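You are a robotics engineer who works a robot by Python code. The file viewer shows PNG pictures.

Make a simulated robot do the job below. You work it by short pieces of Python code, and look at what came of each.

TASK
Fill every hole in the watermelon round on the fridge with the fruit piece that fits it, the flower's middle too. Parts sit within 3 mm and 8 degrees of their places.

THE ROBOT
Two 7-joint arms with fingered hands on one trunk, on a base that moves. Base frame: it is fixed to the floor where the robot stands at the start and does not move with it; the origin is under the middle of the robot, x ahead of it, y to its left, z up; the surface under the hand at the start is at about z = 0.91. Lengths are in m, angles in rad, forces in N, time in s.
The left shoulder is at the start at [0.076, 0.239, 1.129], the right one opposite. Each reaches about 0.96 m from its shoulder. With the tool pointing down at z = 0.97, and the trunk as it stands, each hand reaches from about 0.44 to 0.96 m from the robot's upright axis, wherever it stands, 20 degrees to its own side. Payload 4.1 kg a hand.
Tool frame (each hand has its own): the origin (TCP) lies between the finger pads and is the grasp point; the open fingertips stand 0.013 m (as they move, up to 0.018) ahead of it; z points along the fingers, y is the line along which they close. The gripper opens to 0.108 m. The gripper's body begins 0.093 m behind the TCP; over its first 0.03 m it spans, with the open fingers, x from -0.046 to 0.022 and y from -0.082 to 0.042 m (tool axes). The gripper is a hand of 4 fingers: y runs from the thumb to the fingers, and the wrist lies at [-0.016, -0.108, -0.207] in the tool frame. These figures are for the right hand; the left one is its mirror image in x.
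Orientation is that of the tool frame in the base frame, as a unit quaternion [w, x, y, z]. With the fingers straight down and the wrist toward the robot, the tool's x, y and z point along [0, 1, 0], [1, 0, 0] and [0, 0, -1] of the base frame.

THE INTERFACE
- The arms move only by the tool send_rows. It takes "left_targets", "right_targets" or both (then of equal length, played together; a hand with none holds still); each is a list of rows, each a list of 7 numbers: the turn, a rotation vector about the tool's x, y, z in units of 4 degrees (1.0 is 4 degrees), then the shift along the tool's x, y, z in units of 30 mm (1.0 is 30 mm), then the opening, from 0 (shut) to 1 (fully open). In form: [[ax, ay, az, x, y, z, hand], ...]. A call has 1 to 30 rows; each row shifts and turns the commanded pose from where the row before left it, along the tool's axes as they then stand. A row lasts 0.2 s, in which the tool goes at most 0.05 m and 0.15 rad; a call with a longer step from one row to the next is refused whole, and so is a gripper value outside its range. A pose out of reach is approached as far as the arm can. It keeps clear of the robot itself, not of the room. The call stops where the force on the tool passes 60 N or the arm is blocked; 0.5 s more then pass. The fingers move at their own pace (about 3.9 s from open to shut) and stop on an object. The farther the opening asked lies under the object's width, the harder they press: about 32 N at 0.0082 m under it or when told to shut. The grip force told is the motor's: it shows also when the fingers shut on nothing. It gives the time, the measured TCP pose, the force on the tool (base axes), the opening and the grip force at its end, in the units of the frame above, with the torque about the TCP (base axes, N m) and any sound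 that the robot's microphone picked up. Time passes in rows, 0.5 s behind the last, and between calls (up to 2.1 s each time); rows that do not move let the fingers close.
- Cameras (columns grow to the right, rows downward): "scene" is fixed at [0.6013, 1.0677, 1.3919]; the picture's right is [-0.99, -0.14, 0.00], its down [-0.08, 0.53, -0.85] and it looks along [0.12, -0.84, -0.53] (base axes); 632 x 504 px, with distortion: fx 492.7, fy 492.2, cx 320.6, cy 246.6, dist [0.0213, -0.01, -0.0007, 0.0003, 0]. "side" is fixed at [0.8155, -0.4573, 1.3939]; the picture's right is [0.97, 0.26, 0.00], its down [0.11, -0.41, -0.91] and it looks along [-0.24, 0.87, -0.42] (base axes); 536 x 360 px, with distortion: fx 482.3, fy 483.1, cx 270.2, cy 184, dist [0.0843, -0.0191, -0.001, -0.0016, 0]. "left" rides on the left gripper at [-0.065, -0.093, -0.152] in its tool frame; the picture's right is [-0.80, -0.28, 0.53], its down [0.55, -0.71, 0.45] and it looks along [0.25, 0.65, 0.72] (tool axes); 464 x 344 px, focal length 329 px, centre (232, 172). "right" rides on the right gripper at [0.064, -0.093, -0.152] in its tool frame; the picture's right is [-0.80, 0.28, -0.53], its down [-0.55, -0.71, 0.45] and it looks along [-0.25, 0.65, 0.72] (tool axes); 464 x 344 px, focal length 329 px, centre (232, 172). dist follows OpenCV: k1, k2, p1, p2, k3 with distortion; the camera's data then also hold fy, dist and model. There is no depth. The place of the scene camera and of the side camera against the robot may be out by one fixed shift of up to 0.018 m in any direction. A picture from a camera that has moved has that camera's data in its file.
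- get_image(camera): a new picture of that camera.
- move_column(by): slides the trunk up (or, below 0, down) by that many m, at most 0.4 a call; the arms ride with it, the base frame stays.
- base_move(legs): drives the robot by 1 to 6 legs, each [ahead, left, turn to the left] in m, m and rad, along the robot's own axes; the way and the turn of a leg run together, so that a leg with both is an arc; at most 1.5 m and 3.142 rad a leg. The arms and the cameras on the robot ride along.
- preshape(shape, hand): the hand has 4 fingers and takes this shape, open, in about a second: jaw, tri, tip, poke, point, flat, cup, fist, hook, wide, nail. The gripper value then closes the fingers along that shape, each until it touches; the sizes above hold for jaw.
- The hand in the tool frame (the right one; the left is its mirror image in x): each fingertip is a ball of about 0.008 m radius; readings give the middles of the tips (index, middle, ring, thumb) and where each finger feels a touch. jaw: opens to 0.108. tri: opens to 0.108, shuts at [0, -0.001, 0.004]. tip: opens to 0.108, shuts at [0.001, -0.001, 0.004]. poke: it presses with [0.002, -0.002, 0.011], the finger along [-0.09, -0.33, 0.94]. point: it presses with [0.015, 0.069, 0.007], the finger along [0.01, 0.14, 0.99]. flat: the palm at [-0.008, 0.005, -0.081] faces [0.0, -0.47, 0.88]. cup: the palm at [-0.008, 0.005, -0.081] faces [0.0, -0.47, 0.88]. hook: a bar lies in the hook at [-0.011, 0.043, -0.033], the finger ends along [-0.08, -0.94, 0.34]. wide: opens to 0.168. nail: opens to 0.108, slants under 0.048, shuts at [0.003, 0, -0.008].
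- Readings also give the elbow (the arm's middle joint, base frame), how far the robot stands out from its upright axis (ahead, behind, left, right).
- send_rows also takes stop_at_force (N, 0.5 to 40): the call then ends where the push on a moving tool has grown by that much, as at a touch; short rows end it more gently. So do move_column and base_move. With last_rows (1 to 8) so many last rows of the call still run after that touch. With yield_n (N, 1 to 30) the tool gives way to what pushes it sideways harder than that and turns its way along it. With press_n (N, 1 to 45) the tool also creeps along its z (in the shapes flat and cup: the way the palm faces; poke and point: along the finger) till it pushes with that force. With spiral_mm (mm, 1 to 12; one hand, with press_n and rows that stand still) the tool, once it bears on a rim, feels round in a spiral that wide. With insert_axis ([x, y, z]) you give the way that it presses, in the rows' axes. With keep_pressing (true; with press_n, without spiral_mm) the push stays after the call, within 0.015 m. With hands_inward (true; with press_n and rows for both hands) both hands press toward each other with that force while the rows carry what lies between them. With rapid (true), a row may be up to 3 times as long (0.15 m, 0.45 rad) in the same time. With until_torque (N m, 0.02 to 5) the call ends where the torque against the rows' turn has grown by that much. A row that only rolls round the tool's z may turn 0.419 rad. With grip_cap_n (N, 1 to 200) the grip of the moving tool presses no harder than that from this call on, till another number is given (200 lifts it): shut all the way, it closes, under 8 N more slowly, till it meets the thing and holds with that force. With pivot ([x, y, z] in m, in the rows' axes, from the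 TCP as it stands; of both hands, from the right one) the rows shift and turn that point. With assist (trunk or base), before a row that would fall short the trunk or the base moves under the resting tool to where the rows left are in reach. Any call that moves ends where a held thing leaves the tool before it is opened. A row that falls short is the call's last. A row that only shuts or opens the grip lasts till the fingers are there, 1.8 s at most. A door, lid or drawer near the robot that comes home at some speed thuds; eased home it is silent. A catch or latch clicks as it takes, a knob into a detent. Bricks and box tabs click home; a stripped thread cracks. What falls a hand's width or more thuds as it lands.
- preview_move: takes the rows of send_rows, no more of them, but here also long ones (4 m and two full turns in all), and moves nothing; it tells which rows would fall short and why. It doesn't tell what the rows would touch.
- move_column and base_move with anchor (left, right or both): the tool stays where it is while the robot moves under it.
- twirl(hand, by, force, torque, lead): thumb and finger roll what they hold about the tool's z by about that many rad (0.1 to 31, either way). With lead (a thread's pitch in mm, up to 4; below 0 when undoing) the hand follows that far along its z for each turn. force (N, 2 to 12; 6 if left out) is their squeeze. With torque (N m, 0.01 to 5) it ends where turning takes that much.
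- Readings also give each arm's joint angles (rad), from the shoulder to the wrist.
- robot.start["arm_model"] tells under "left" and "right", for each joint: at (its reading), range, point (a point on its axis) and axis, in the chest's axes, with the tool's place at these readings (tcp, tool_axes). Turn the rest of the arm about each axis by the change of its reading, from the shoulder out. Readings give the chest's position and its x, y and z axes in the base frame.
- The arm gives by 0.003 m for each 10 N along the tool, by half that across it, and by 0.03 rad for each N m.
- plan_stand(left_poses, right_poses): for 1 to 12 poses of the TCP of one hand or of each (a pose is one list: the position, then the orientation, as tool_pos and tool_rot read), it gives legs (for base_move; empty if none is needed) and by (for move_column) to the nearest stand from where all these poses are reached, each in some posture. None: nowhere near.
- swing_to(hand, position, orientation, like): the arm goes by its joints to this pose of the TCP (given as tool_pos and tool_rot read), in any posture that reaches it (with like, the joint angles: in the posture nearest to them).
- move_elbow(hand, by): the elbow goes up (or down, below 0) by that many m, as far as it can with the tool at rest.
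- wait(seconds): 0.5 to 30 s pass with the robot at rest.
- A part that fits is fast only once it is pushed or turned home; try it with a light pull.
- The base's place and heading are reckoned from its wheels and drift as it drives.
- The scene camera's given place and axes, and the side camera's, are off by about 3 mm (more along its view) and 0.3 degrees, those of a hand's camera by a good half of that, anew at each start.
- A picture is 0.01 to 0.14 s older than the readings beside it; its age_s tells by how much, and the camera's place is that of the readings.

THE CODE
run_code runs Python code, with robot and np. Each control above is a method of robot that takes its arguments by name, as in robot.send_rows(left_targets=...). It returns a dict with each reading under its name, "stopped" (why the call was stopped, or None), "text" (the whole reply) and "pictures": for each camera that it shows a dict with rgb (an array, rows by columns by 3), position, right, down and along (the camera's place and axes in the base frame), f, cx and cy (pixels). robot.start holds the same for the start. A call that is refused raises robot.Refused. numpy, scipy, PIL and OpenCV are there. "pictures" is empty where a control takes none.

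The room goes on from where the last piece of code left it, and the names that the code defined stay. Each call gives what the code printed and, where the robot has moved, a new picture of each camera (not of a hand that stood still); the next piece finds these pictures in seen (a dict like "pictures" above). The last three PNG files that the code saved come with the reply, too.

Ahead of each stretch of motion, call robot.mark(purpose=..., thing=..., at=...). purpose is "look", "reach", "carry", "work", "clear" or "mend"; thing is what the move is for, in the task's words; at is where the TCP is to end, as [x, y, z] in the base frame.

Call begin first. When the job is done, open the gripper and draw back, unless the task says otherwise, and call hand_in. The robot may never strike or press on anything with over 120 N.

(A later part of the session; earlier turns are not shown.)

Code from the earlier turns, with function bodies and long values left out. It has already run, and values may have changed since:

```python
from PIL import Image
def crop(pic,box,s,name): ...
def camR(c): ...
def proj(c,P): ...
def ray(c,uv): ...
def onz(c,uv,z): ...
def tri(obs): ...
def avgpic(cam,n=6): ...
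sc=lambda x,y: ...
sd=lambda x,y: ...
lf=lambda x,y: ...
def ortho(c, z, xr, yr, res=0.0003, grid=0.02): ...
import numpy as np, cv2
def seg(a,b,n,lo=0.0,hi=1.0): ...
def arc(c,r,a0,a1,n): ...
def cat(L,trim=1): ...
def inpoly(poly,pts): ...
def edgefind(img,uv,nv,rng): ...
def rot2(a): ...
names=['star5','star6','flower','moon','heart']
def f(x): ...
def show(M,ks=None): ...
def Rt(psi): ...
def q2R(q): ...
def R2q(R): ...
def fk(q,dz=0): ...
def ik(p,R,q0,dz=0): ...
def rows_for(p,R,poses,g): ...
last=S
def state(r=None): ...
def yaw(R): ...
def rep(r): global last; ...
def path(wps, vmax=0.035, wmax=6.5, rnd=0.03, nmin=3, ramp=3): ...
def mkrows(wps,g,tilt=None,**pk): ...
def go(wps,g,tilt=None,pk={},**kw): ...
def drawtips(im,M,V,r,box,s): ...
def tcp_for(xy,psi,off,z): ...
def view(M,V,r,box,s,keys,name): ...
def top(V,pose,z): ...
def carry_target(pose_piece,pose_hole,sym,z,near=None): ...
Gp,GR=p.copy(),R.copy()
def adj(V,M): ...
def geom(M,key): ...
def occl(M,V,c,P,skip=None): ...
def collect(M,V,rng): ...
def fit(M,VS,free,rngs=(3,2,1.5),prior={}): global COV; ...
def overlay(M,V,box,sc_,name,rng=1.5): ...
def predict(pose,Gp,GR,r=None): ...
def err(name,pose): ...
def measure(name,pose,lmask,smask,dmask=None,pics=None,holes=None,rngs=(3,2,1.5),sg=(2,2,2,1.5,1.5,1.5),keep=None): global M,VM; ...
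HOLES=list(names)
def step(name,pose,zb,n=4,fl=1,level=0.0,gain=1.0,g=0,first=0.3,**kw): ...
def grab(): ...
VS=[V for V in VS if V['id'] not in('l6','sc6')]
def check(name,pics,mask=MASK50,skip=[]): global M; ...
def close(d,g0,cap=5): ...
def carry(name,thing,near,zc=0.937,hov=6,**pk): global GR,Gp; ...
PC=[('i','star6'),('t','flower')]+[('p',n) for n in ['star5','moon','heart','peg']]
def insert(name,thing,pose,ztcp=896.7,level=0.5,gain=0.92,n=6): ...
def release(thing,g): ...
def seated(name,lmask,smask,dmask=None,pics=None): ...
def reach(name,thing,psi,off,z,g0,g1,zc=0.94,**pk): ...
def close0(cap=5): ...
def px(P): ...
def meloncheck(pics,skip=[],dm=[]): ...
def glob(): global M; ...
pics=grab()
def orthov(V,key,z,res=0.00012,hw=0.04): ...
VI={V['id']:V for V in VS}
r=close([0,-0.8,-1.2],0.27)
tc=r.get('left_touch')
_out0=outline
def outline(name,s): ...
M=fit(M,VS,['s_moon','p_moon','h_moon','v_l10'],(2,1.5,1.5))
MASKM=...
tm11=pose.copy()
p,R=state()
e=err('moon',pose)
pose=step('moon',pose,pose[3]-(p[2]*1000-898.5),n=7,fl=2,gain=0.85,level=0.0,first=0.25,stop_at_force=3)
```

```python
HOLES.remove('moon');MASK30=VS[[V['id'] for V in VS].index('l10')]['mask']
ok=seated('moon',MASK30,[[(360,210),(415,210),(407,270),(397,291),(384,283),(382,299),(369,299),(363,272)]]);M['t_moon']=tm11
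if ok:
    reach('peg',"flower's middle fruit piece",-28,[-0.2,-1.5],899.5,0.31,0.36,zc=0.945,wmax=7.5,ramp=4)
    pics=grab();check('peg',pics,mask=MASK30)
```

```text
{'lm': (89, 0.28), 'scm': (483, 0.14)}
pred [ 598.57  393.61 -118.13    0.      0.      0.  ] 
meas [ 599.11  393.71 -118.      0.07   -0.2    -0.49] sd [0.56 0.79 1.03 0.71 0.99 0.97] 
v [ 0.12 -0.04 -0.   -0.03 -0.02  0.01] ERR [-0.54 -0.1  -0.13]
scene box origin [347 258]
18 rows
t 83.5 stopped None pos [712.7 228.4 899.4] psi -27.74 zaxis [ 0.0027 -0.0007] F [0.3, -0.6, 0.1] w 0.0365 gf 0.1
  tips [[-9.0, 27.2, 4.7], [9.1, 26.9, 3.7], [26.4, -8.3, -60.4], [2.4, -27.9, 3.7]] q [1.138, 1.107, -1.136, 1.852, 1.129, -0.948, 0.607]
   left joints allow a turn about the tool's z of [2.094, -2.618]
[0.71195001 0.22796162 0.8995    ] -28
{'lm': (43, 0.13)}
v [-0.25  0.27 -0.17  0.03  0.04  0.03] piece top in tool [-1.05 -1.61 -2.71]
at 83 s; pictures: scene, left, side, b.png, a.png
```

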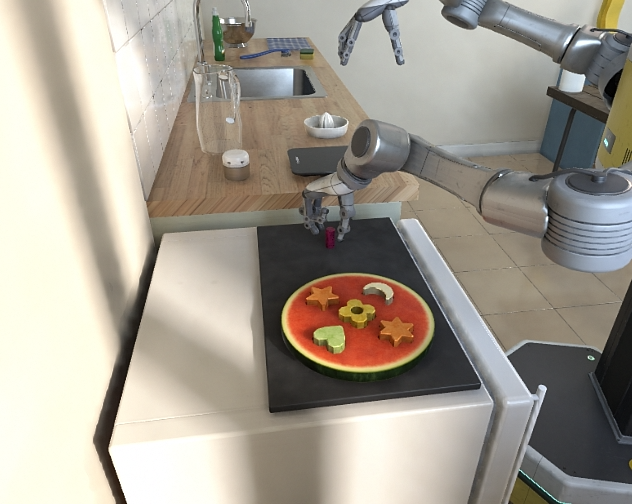

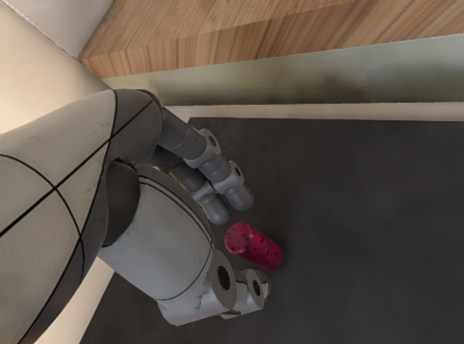

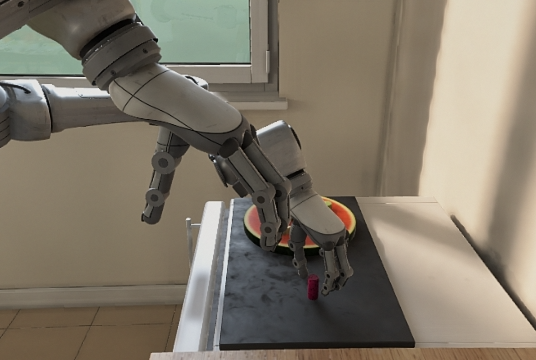

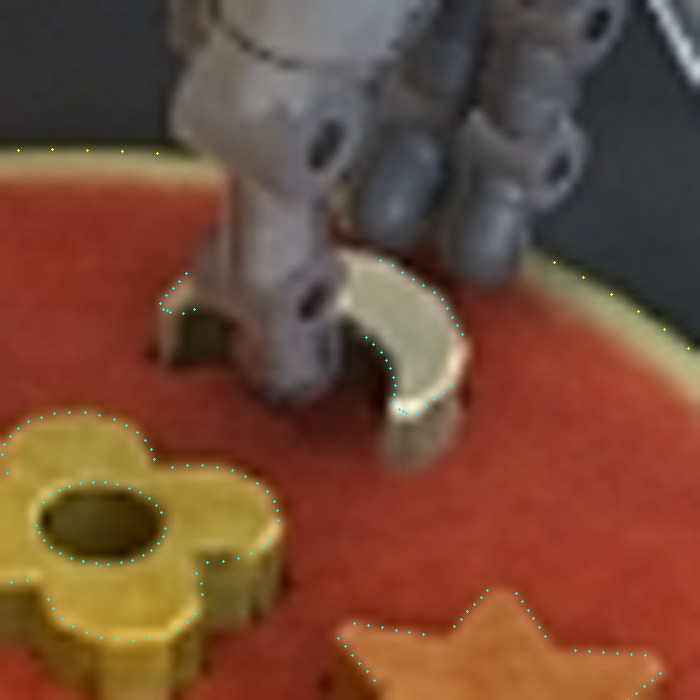

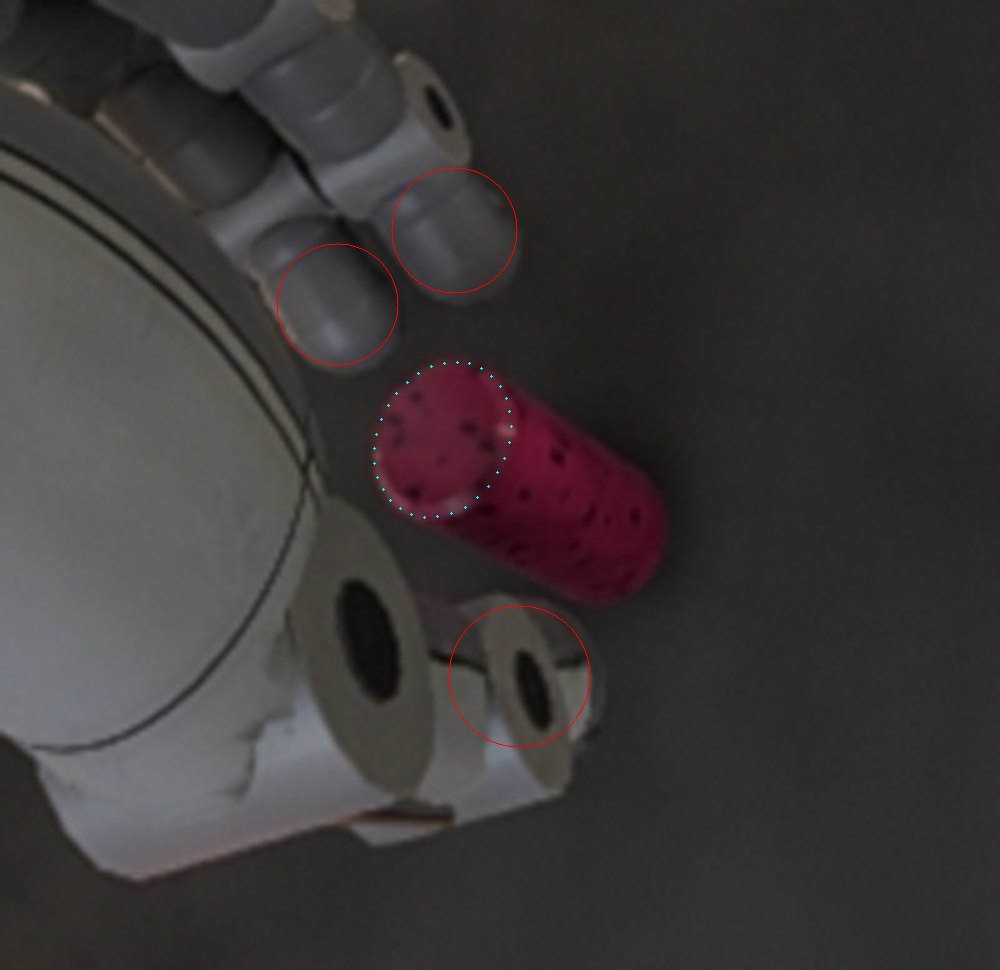

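```python
r=close([-0.6,-1.7,0],0.30,cap=4)
pics=grab();check('peg',pics,mask=MASKM)
```

```text
t 85.6 stopped None pos [710.7 229.1 900.1] psi -27.74 zaxis [ 0.0027 -0.0007] F [1.0, -0.1, 0.2] w 0.0126 gf 3.1
  tips [[-9.7, 12.9, 3.9], [8.3, 11.1, 3.7], [27.0, -6.5, -64.9], [0.2, -17.0, 3.3]] q [1.134, 1.11, -1.134, 1.859, 1.127, -0.948, 0.609]
   left_mean force [-0.03, 0.19, 0.14]
   left_touch [[-0.007, 0.0072, 0.0038], [0.0037, 0.006, 0.0027], None, [0.0005, -0.0089, 0.0025]]
   left joints allow a turn about the tool's z of [2.269, -2.618]
{'lm': (36, 0.3)}
v [ 0.23  0.71  0.37  0.08 -0.06  0.06] piece top in tool [-1.35  0.27 -1.46]
at 86 s; pictures: scene, left, side, a.png
```

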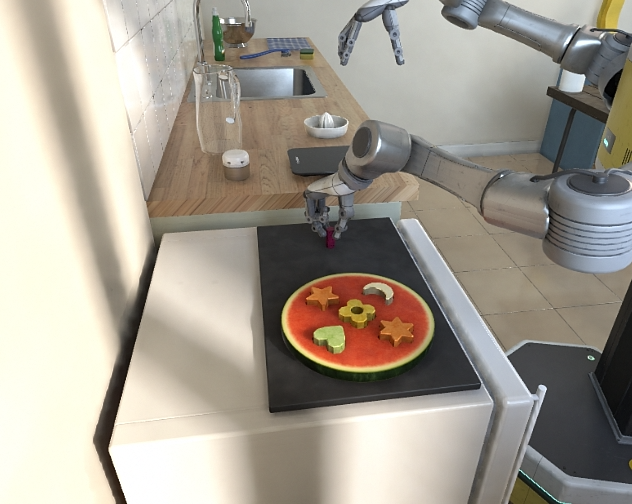

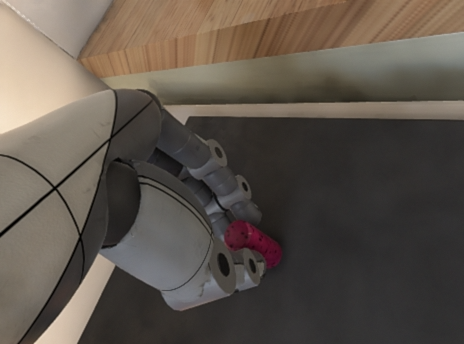

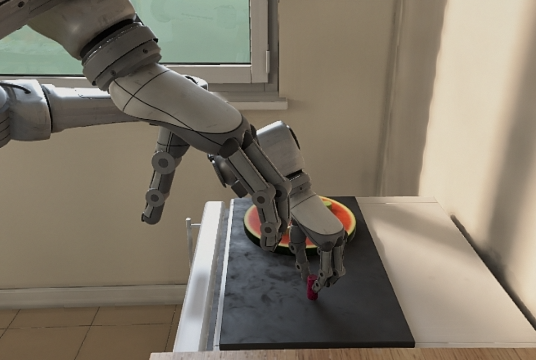

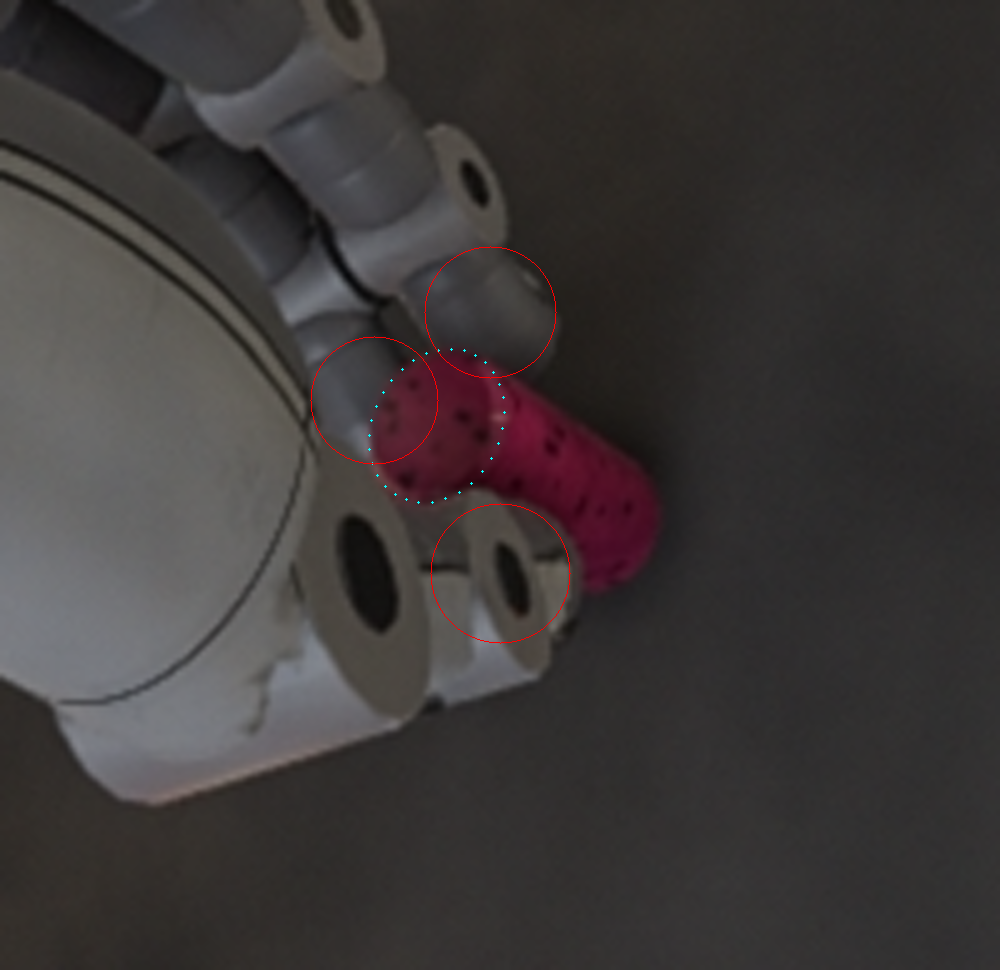

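```python
Gp,GR=state();d=(M['i_flower'][:2]-M['p_peg'][:2])/1000;tgt=[Gp[0]+d[0],Gp[1]+d[1],Gp[2]+0.0302+0.006];psi=yaw(GR)
robot.mark(purpose='carry',thing="flower's middle fruit piece",at=tgt)
go([[Gp[0],Gp[1],0.955,psi],[tgt[0],tgt[1],0.957,psi],[*tgt,psi]],0,tilt='keep',pk=dict(vmax=0.03,ramp=4));pose=predict(M['p_peg'],Gp,GR);print(tgt,pose)
```

```text
15 rows
t 89.2 stopped None pos [638.1 465.3 936.8] psi -27.74 zaxis [ 0.0027 -0.0007] F [-0.2, -0.3, -0.3] w 0.012 gf 4.4
  tips [[-9.7, 12.9, 3.9], [8.3, 11.1, 3.7], [26.9, -6.3, -67.1], [0.2, -17.0, 3.3]] q [0.984, 1.58, -1.025, 1.833, 1.667, -0.798, 0.009]
   left_touch [[-0.0074, 0.0069, 0.0038], [0.0036, 0.0053, 0.0042], None, [-0.0005, -0.0091, 0.0029]]
   left joints allow a turn about the tool's z of [2.793, -2.967]
[np.float64(0.6374925799348992), np.float64(0.4633469021371369), np.float64(0.9363)] [637.9316933  464.6892353    0.05789107  36.7          0.
   0.        ]
at 89 s; pictures: scene, left, side
```

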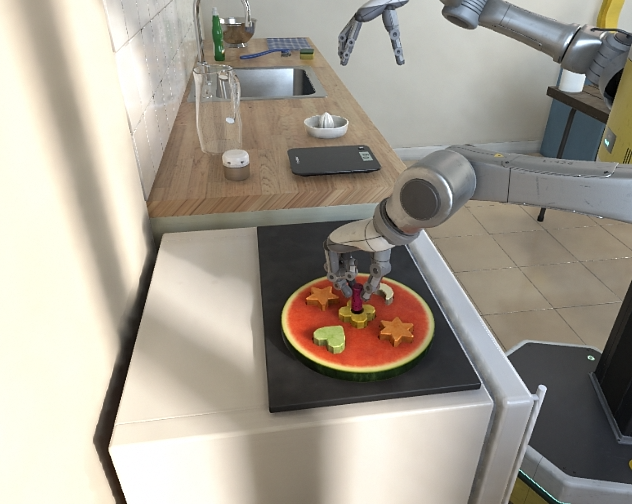

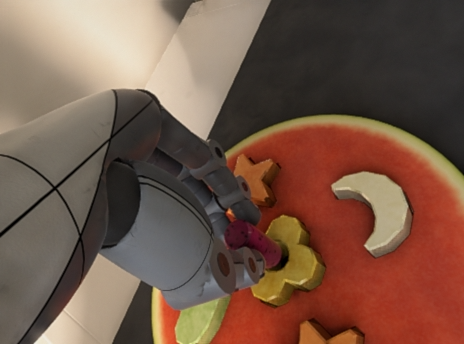

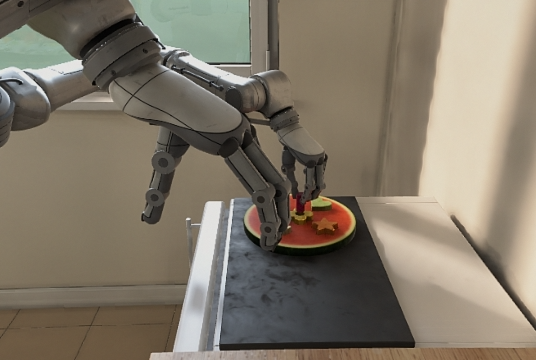

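```python
PC[PC.index(('p','peg'))]=('t','peg')
MASKP=[[(0,125),(110,85),(155,88),(225,142),(255,185),(263,218),(252,225),(238,217),(226,224),(221,238),(230,252),(250,246),(266,256),(266,276),(255,288),(228,296),(178,313),(150,290),(100,258),(30,344),(0,344)]]
pose=measure('peg',pose,MASKP,[[(322,230),(400,190),(420,235),(392,265),(378,292),(364,301),(362,289),(350,298),(325,280)]],[[(278,140),(330,150),(322,196),(304,204),(300,194),(288,192)]],keep='12',sg=(2,2,0.1,1.5,3,3))
m=fit(M,VM,['v_l12','t_peg','i_flower'],(1.5,1.5),prior={'t_peg':(pose,np.array([2,2,.1,1.5,3,3])),'i_flower':(M['i_flower'],np.array([1,1,1,.2,.2,.2]))});show(m,['t_peg','i_flower']);show(M,['i_flower'])
```

```text
{'l12': (273, 0.25), 'sc12': (419, 0.14), 'sd12': (276, 0.14)}
pred [637.93 464.69   0.06  36.7    0.     0.  ] 
meas [638.03 463.95   0.06  37.12   2.11  -0.76] sd [0.3  0.39 0.1  0.4  0.74 0.77] 
v [-0.4   0.12  0.76  0.   -0.02  0.02] ERR [-0.71 -1.22 -0.  ]
scene box origin [321 264]
side box origin [265 169]
{'l12': (272, 0.23), 'sc12': (418, 0.14), 'sd12': (276, 0.13)}
t_peg [637.98, 464.03, 0.06, 37.22, 2.25, -0.81]
i_flower [637.28, 462.79, 16.98, 0.15, 0.07, -0.34]
i_flower [637.32, 462.74, 17.38, 0.13, 0.08, -0.35]
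at 89 s; pictures: a.png, b.png
```

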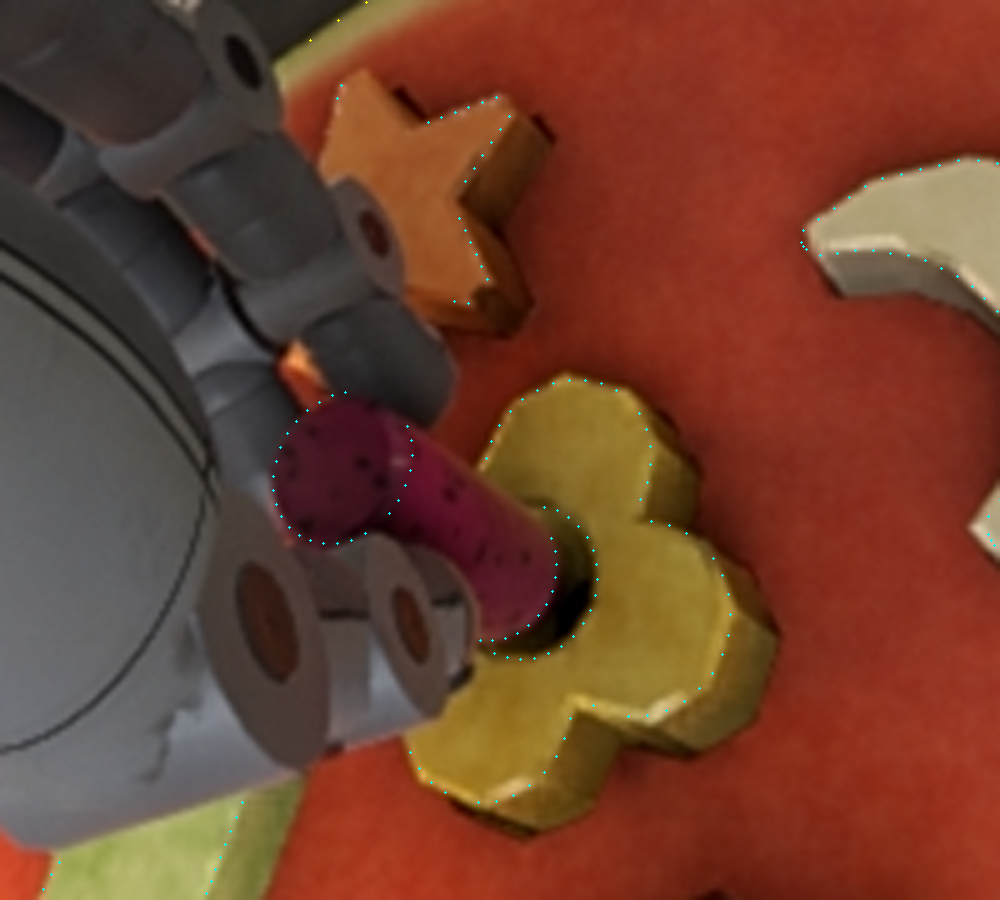

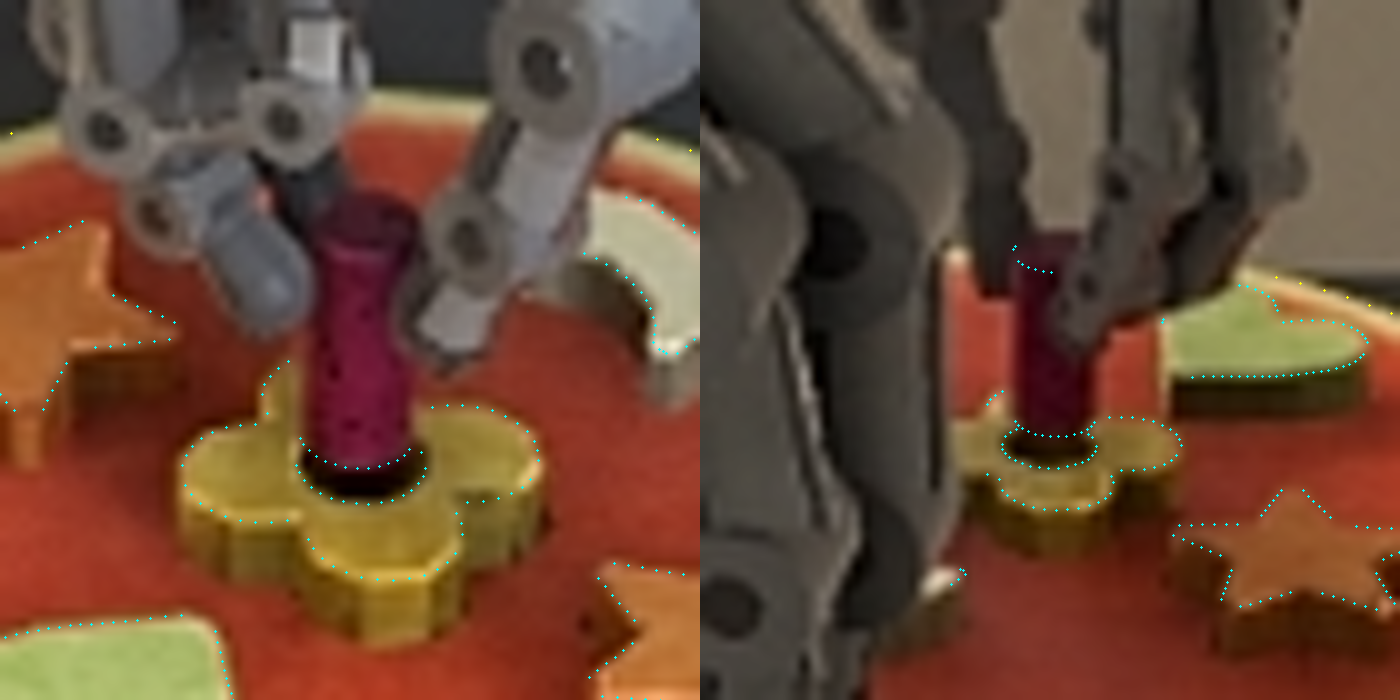

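```python
p,R=state();e=err('peg',pose)
robot.mark(purpose='carry',thing="flower's middle fruit piece",at=[p[0]+e[0]/1000,p[1]+e[1]/1000,0.9095])
pose=step('peg',pose,pose[3]-(p[2]*1000-909.5),n=8,fl=1,gain=0.8,level=0.4,first=0.35,stop_at_force=3)
if pose[3]<14: release("flower's middle fruit piece",0.30)
```

```text
t 91.3 stopped None pos [637.5 463.5 910.8] psi -27.90 zaxis [-0.0055 -0.0103] F [-0.3, 0.7, 0.5] w 0.0134 gf 3.8
  tips [[-9.7, 12.9, 3.9], [9.0, 10.9, 3.5], [26.9, -6.3, -67.1], [-0.1, -16.1, 1.8]] q [0.946, 1.559, -1.035, 1.82, 1.653, -0.759, 0.002]
   left_touch [[-0.0067, 0.0076, 0.0039], [0.0056, 0.0066, 0.0046], None, [-0.0012, -0.0082, 0.003]]
   left joints allow a turn about the tool's z of [2.793, -2.967]
  piece [637.12 461.79  -0.11  11.13   1.55  -0.3 ] err [0.21 0.95 0.  ]
t 92.8 stopped None pos [637.8 463.5 909.1] psi -27.90 zaxis [-0.0055 -0.0103] F [0.0, -1.3, 0.1] w 0.0316 gf 0.0
  tips [[-9.8, 23.8, 5.1], [9.7, 23.6, 4.4], [27.2, -8.2, -60.0], [1.2, -24.8, 3.0]] q [0.944, 1.559, -1.037, 1.824, 1.651, -0.757, 0.005]
   left_mean force [-0.09, -0.15, 0.01]
   left joints allow a turn about the tool's z of [2.793, -2.967]
at 93 s; pictures: scene, left, side
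```

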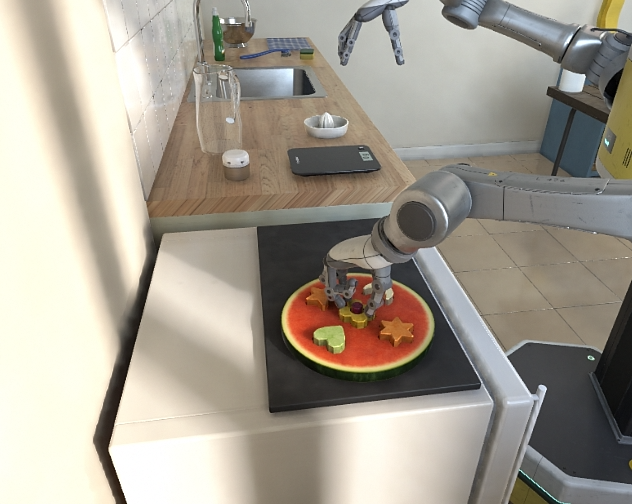

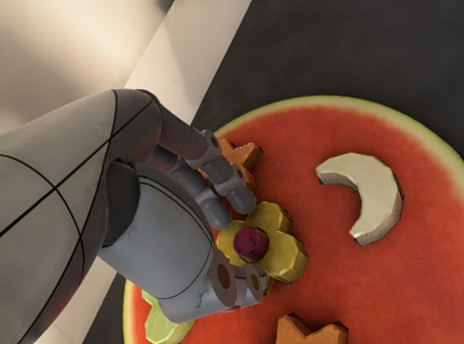

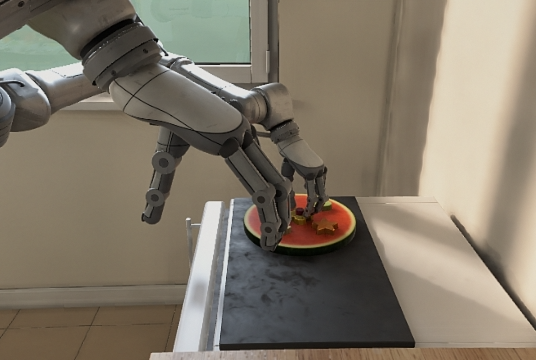

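```python
q=measure('peg',np.r_[M['i_flower'][:2],0,0,0,0],MASK30,[[(320,245),(400,200),(425,250),(394,280),(380,310),(366,316),(364,296),(352,300),(345,314),(324,298)]],[[(278,150),(332,160),(324,206),(304,217),(301,205),(288,207)]],sg=(2,2,0.1,3,1.5,1.5))
if abs(q[3])<1.5:
    M['i_peg']=q.copy();PC[PC.index(('t','peg'))]=('i','peg')
    p,R=state();tgt=[0.54,0.50,1.06];robot.mark(purpose='clear',thing='watermelon round',at=tgt)
    go([[p[0],p[1],0.98,yaw(R)],[*tgt,-15]],lambda P:np.interp(np.arange(len(P)),[1,5],[0.32,1.0]),pk=dict(vmax=0.022,ramp=4,rnd=0.04))
```

```text
{'lm': (253, 0.28), 'scm': (369, 0.16), 'sdm': (230, 0.19)}
pred [637.32 462.74   0.     0.     0.     0.  ] 
meas [637.1  462.78   0.    -0.47  -0.24   0.01] sd [0.82 0.8  0.1  0.28 1.21 1.3 ] 
v [ 1.18 -0.48 -0.25 -0.11 -0.08 -0.01] ERR [ 0.22 -0.05 -0.  ]
scene box origin [321 282]
side box origin [264 184]
13 rows
t 95.6 stopped None pos [ 539.7  500.5 1062.3] psi -15.27 zaxis [ 0.0024 -0.0032] F [0.3, 0.5, -0.2] w 0.108 gf 0.0
  tips [[-10.1, 62.4, 3.7], [9.1, 61.4, 5.0], [27.2, -8.2, -60.0], [6.9, -60.9, 1.7]] q [1.051, 1.95, -0.951, 2.065, 1.794, -0.873, 0.22]
   left joints allow a turn about the tool's z of [3.142, -2.967]
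at 96 s; pictures: scene, left, side, a.png, b.png
```

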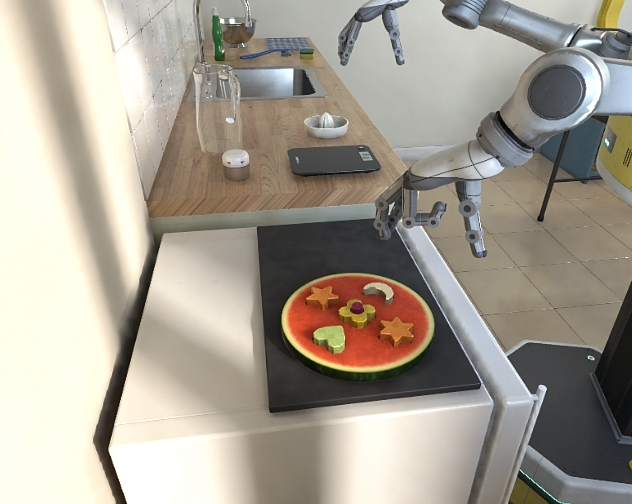

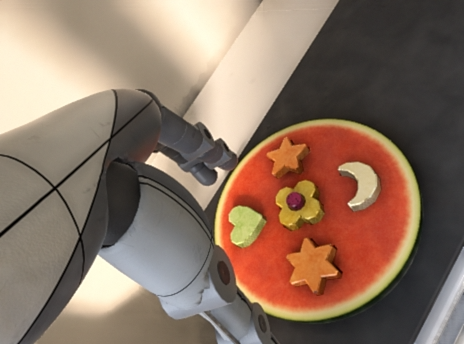

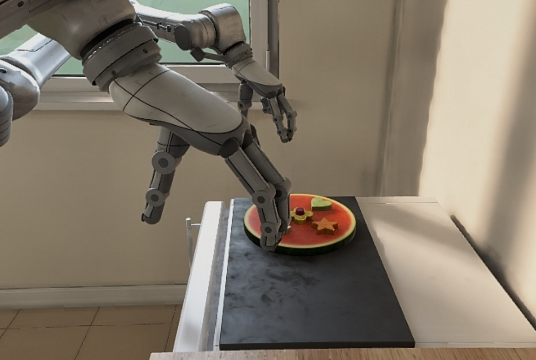

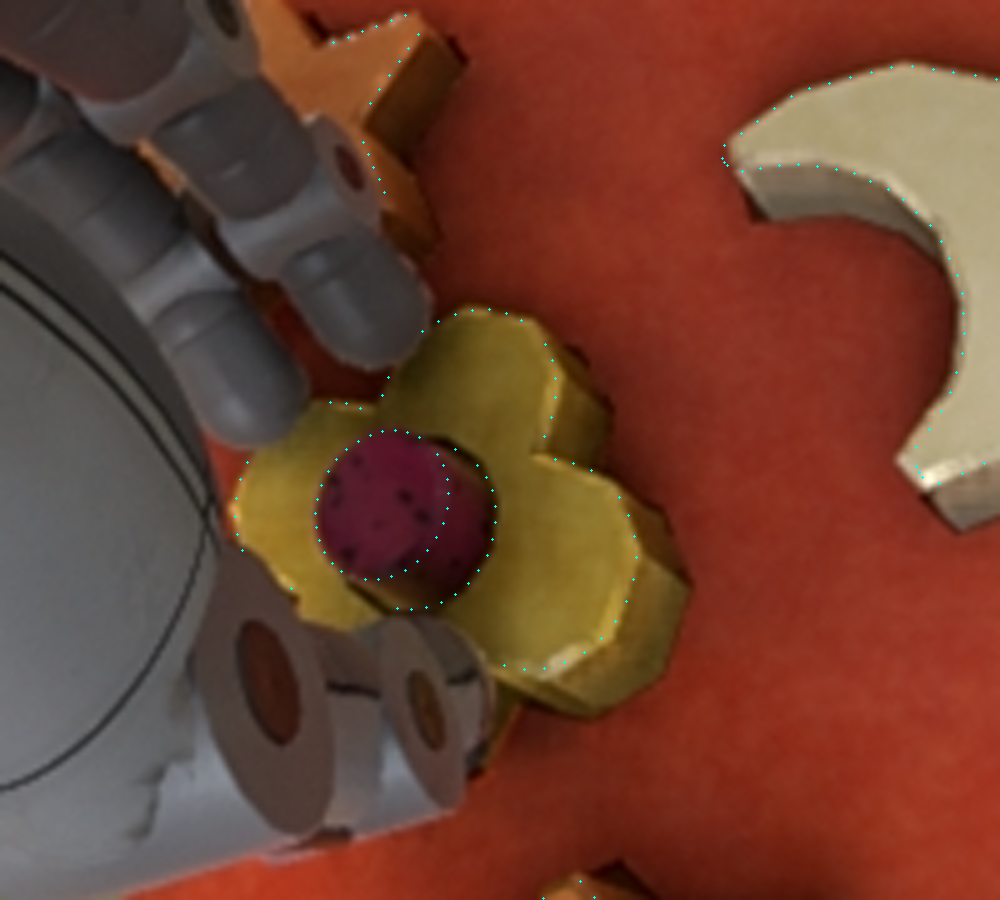

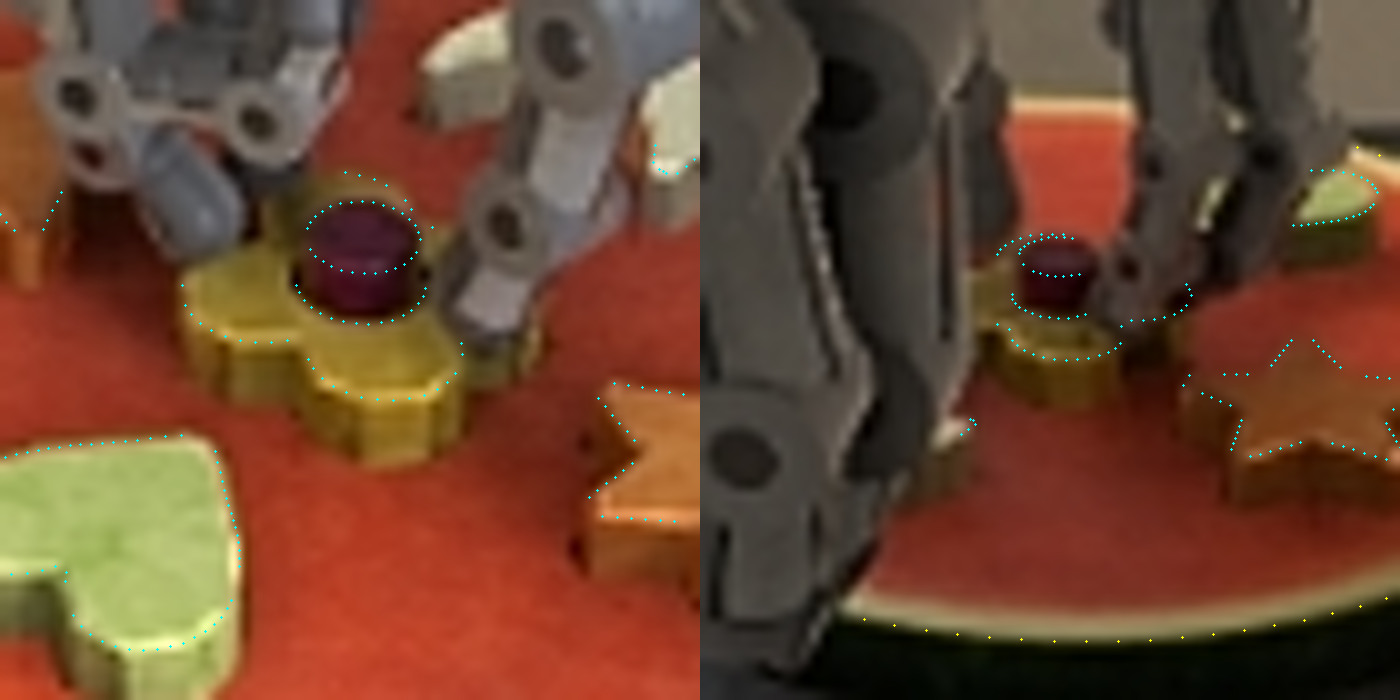

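```python
VF=[dict(id='l13',cam='left',pic=seen['left'],rs=1.2,pieces=list(PC),holes=[],mask=[[(0,125),(110,85),(155,88),(240,155),(238,170),(218,188),(215,245),(240,285),(280,344),(0,344)]]),dict(id='scf',cam='scene',pic=seen['scene'],pieces=list(PC),holes=[]),dict(id='sdf',cam='side',pic=seen['side'],pieces=list(PC),holes=[],mask=VS[1]['mask'])]
M['v_l13']=np.zeros(6);ks=['i_'+n for n in names+['peg']]
M=fit(M,VF,['v_l13']+ks,(2,1.5),prior={k:(M[k].copy(),np.array([2,2,2,2,1.5,1.5])) for k in ks})
for n in names+['peg']:
    q=M['i_'+n];e=err(n,q);print(n,'off %.1f mm, %.1f deg, foot %.1f mm, lean %.1f deg'%(np.hypot(*e[:2]),e[2],q[3],np.hypot(*q[4:])))
print('peg vs middle hole',(M['i_peg'][:2]-M['h_flower'][:2]).round(2))
m=fit(M,VF[1:],['h_melon'],(2,1.5));print('melon shift',(m['h_melon']-M['h_melon'])[:2].round(2))
crop(seen['left'],(205,110,430,330),4,'a.png');
```

```text
{'l13': (453, 0.13), 'scf': (492, 0.11), 'sdf': (308, 0.14)}
star5 off 0.6 mm, -0.3 deg, foot 0.0 mm, lean 0.3 deg
star6 off 1.0 mm, -0.2 deg, foot -0.0 mm, lean 0.4 deg
flower off 1.1 mm, -0.3 deg, foot 0.0 mm, lean 0.5 deg
moon off 0.3 mm, 2.0 deg, foot -0.1 mm, lean 0.3 deg
heart off 0.4 mm, 0.3 deg, foot 0.1 mm, lean 0.8 deg
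peg off 0.2 mm, 0.0 deg, foot -0.6 mm, lean 0.3 deg
peg vs middle hole [ 0.88 -0.79]
{'scf': (492, 0.11), 'sdf': (308, 0.13)}
melon shift [-0.11  0.02]
at 96 s; pictures: a.png
```

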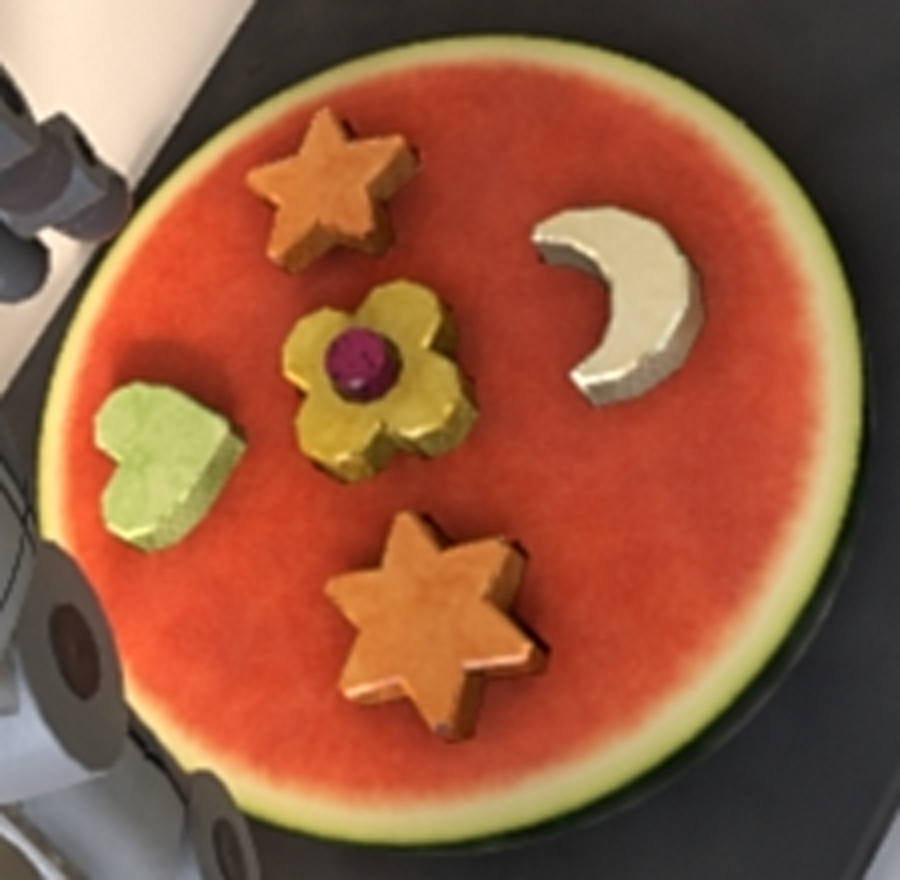

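Request:
hand_in()

```text
Handed in.
```

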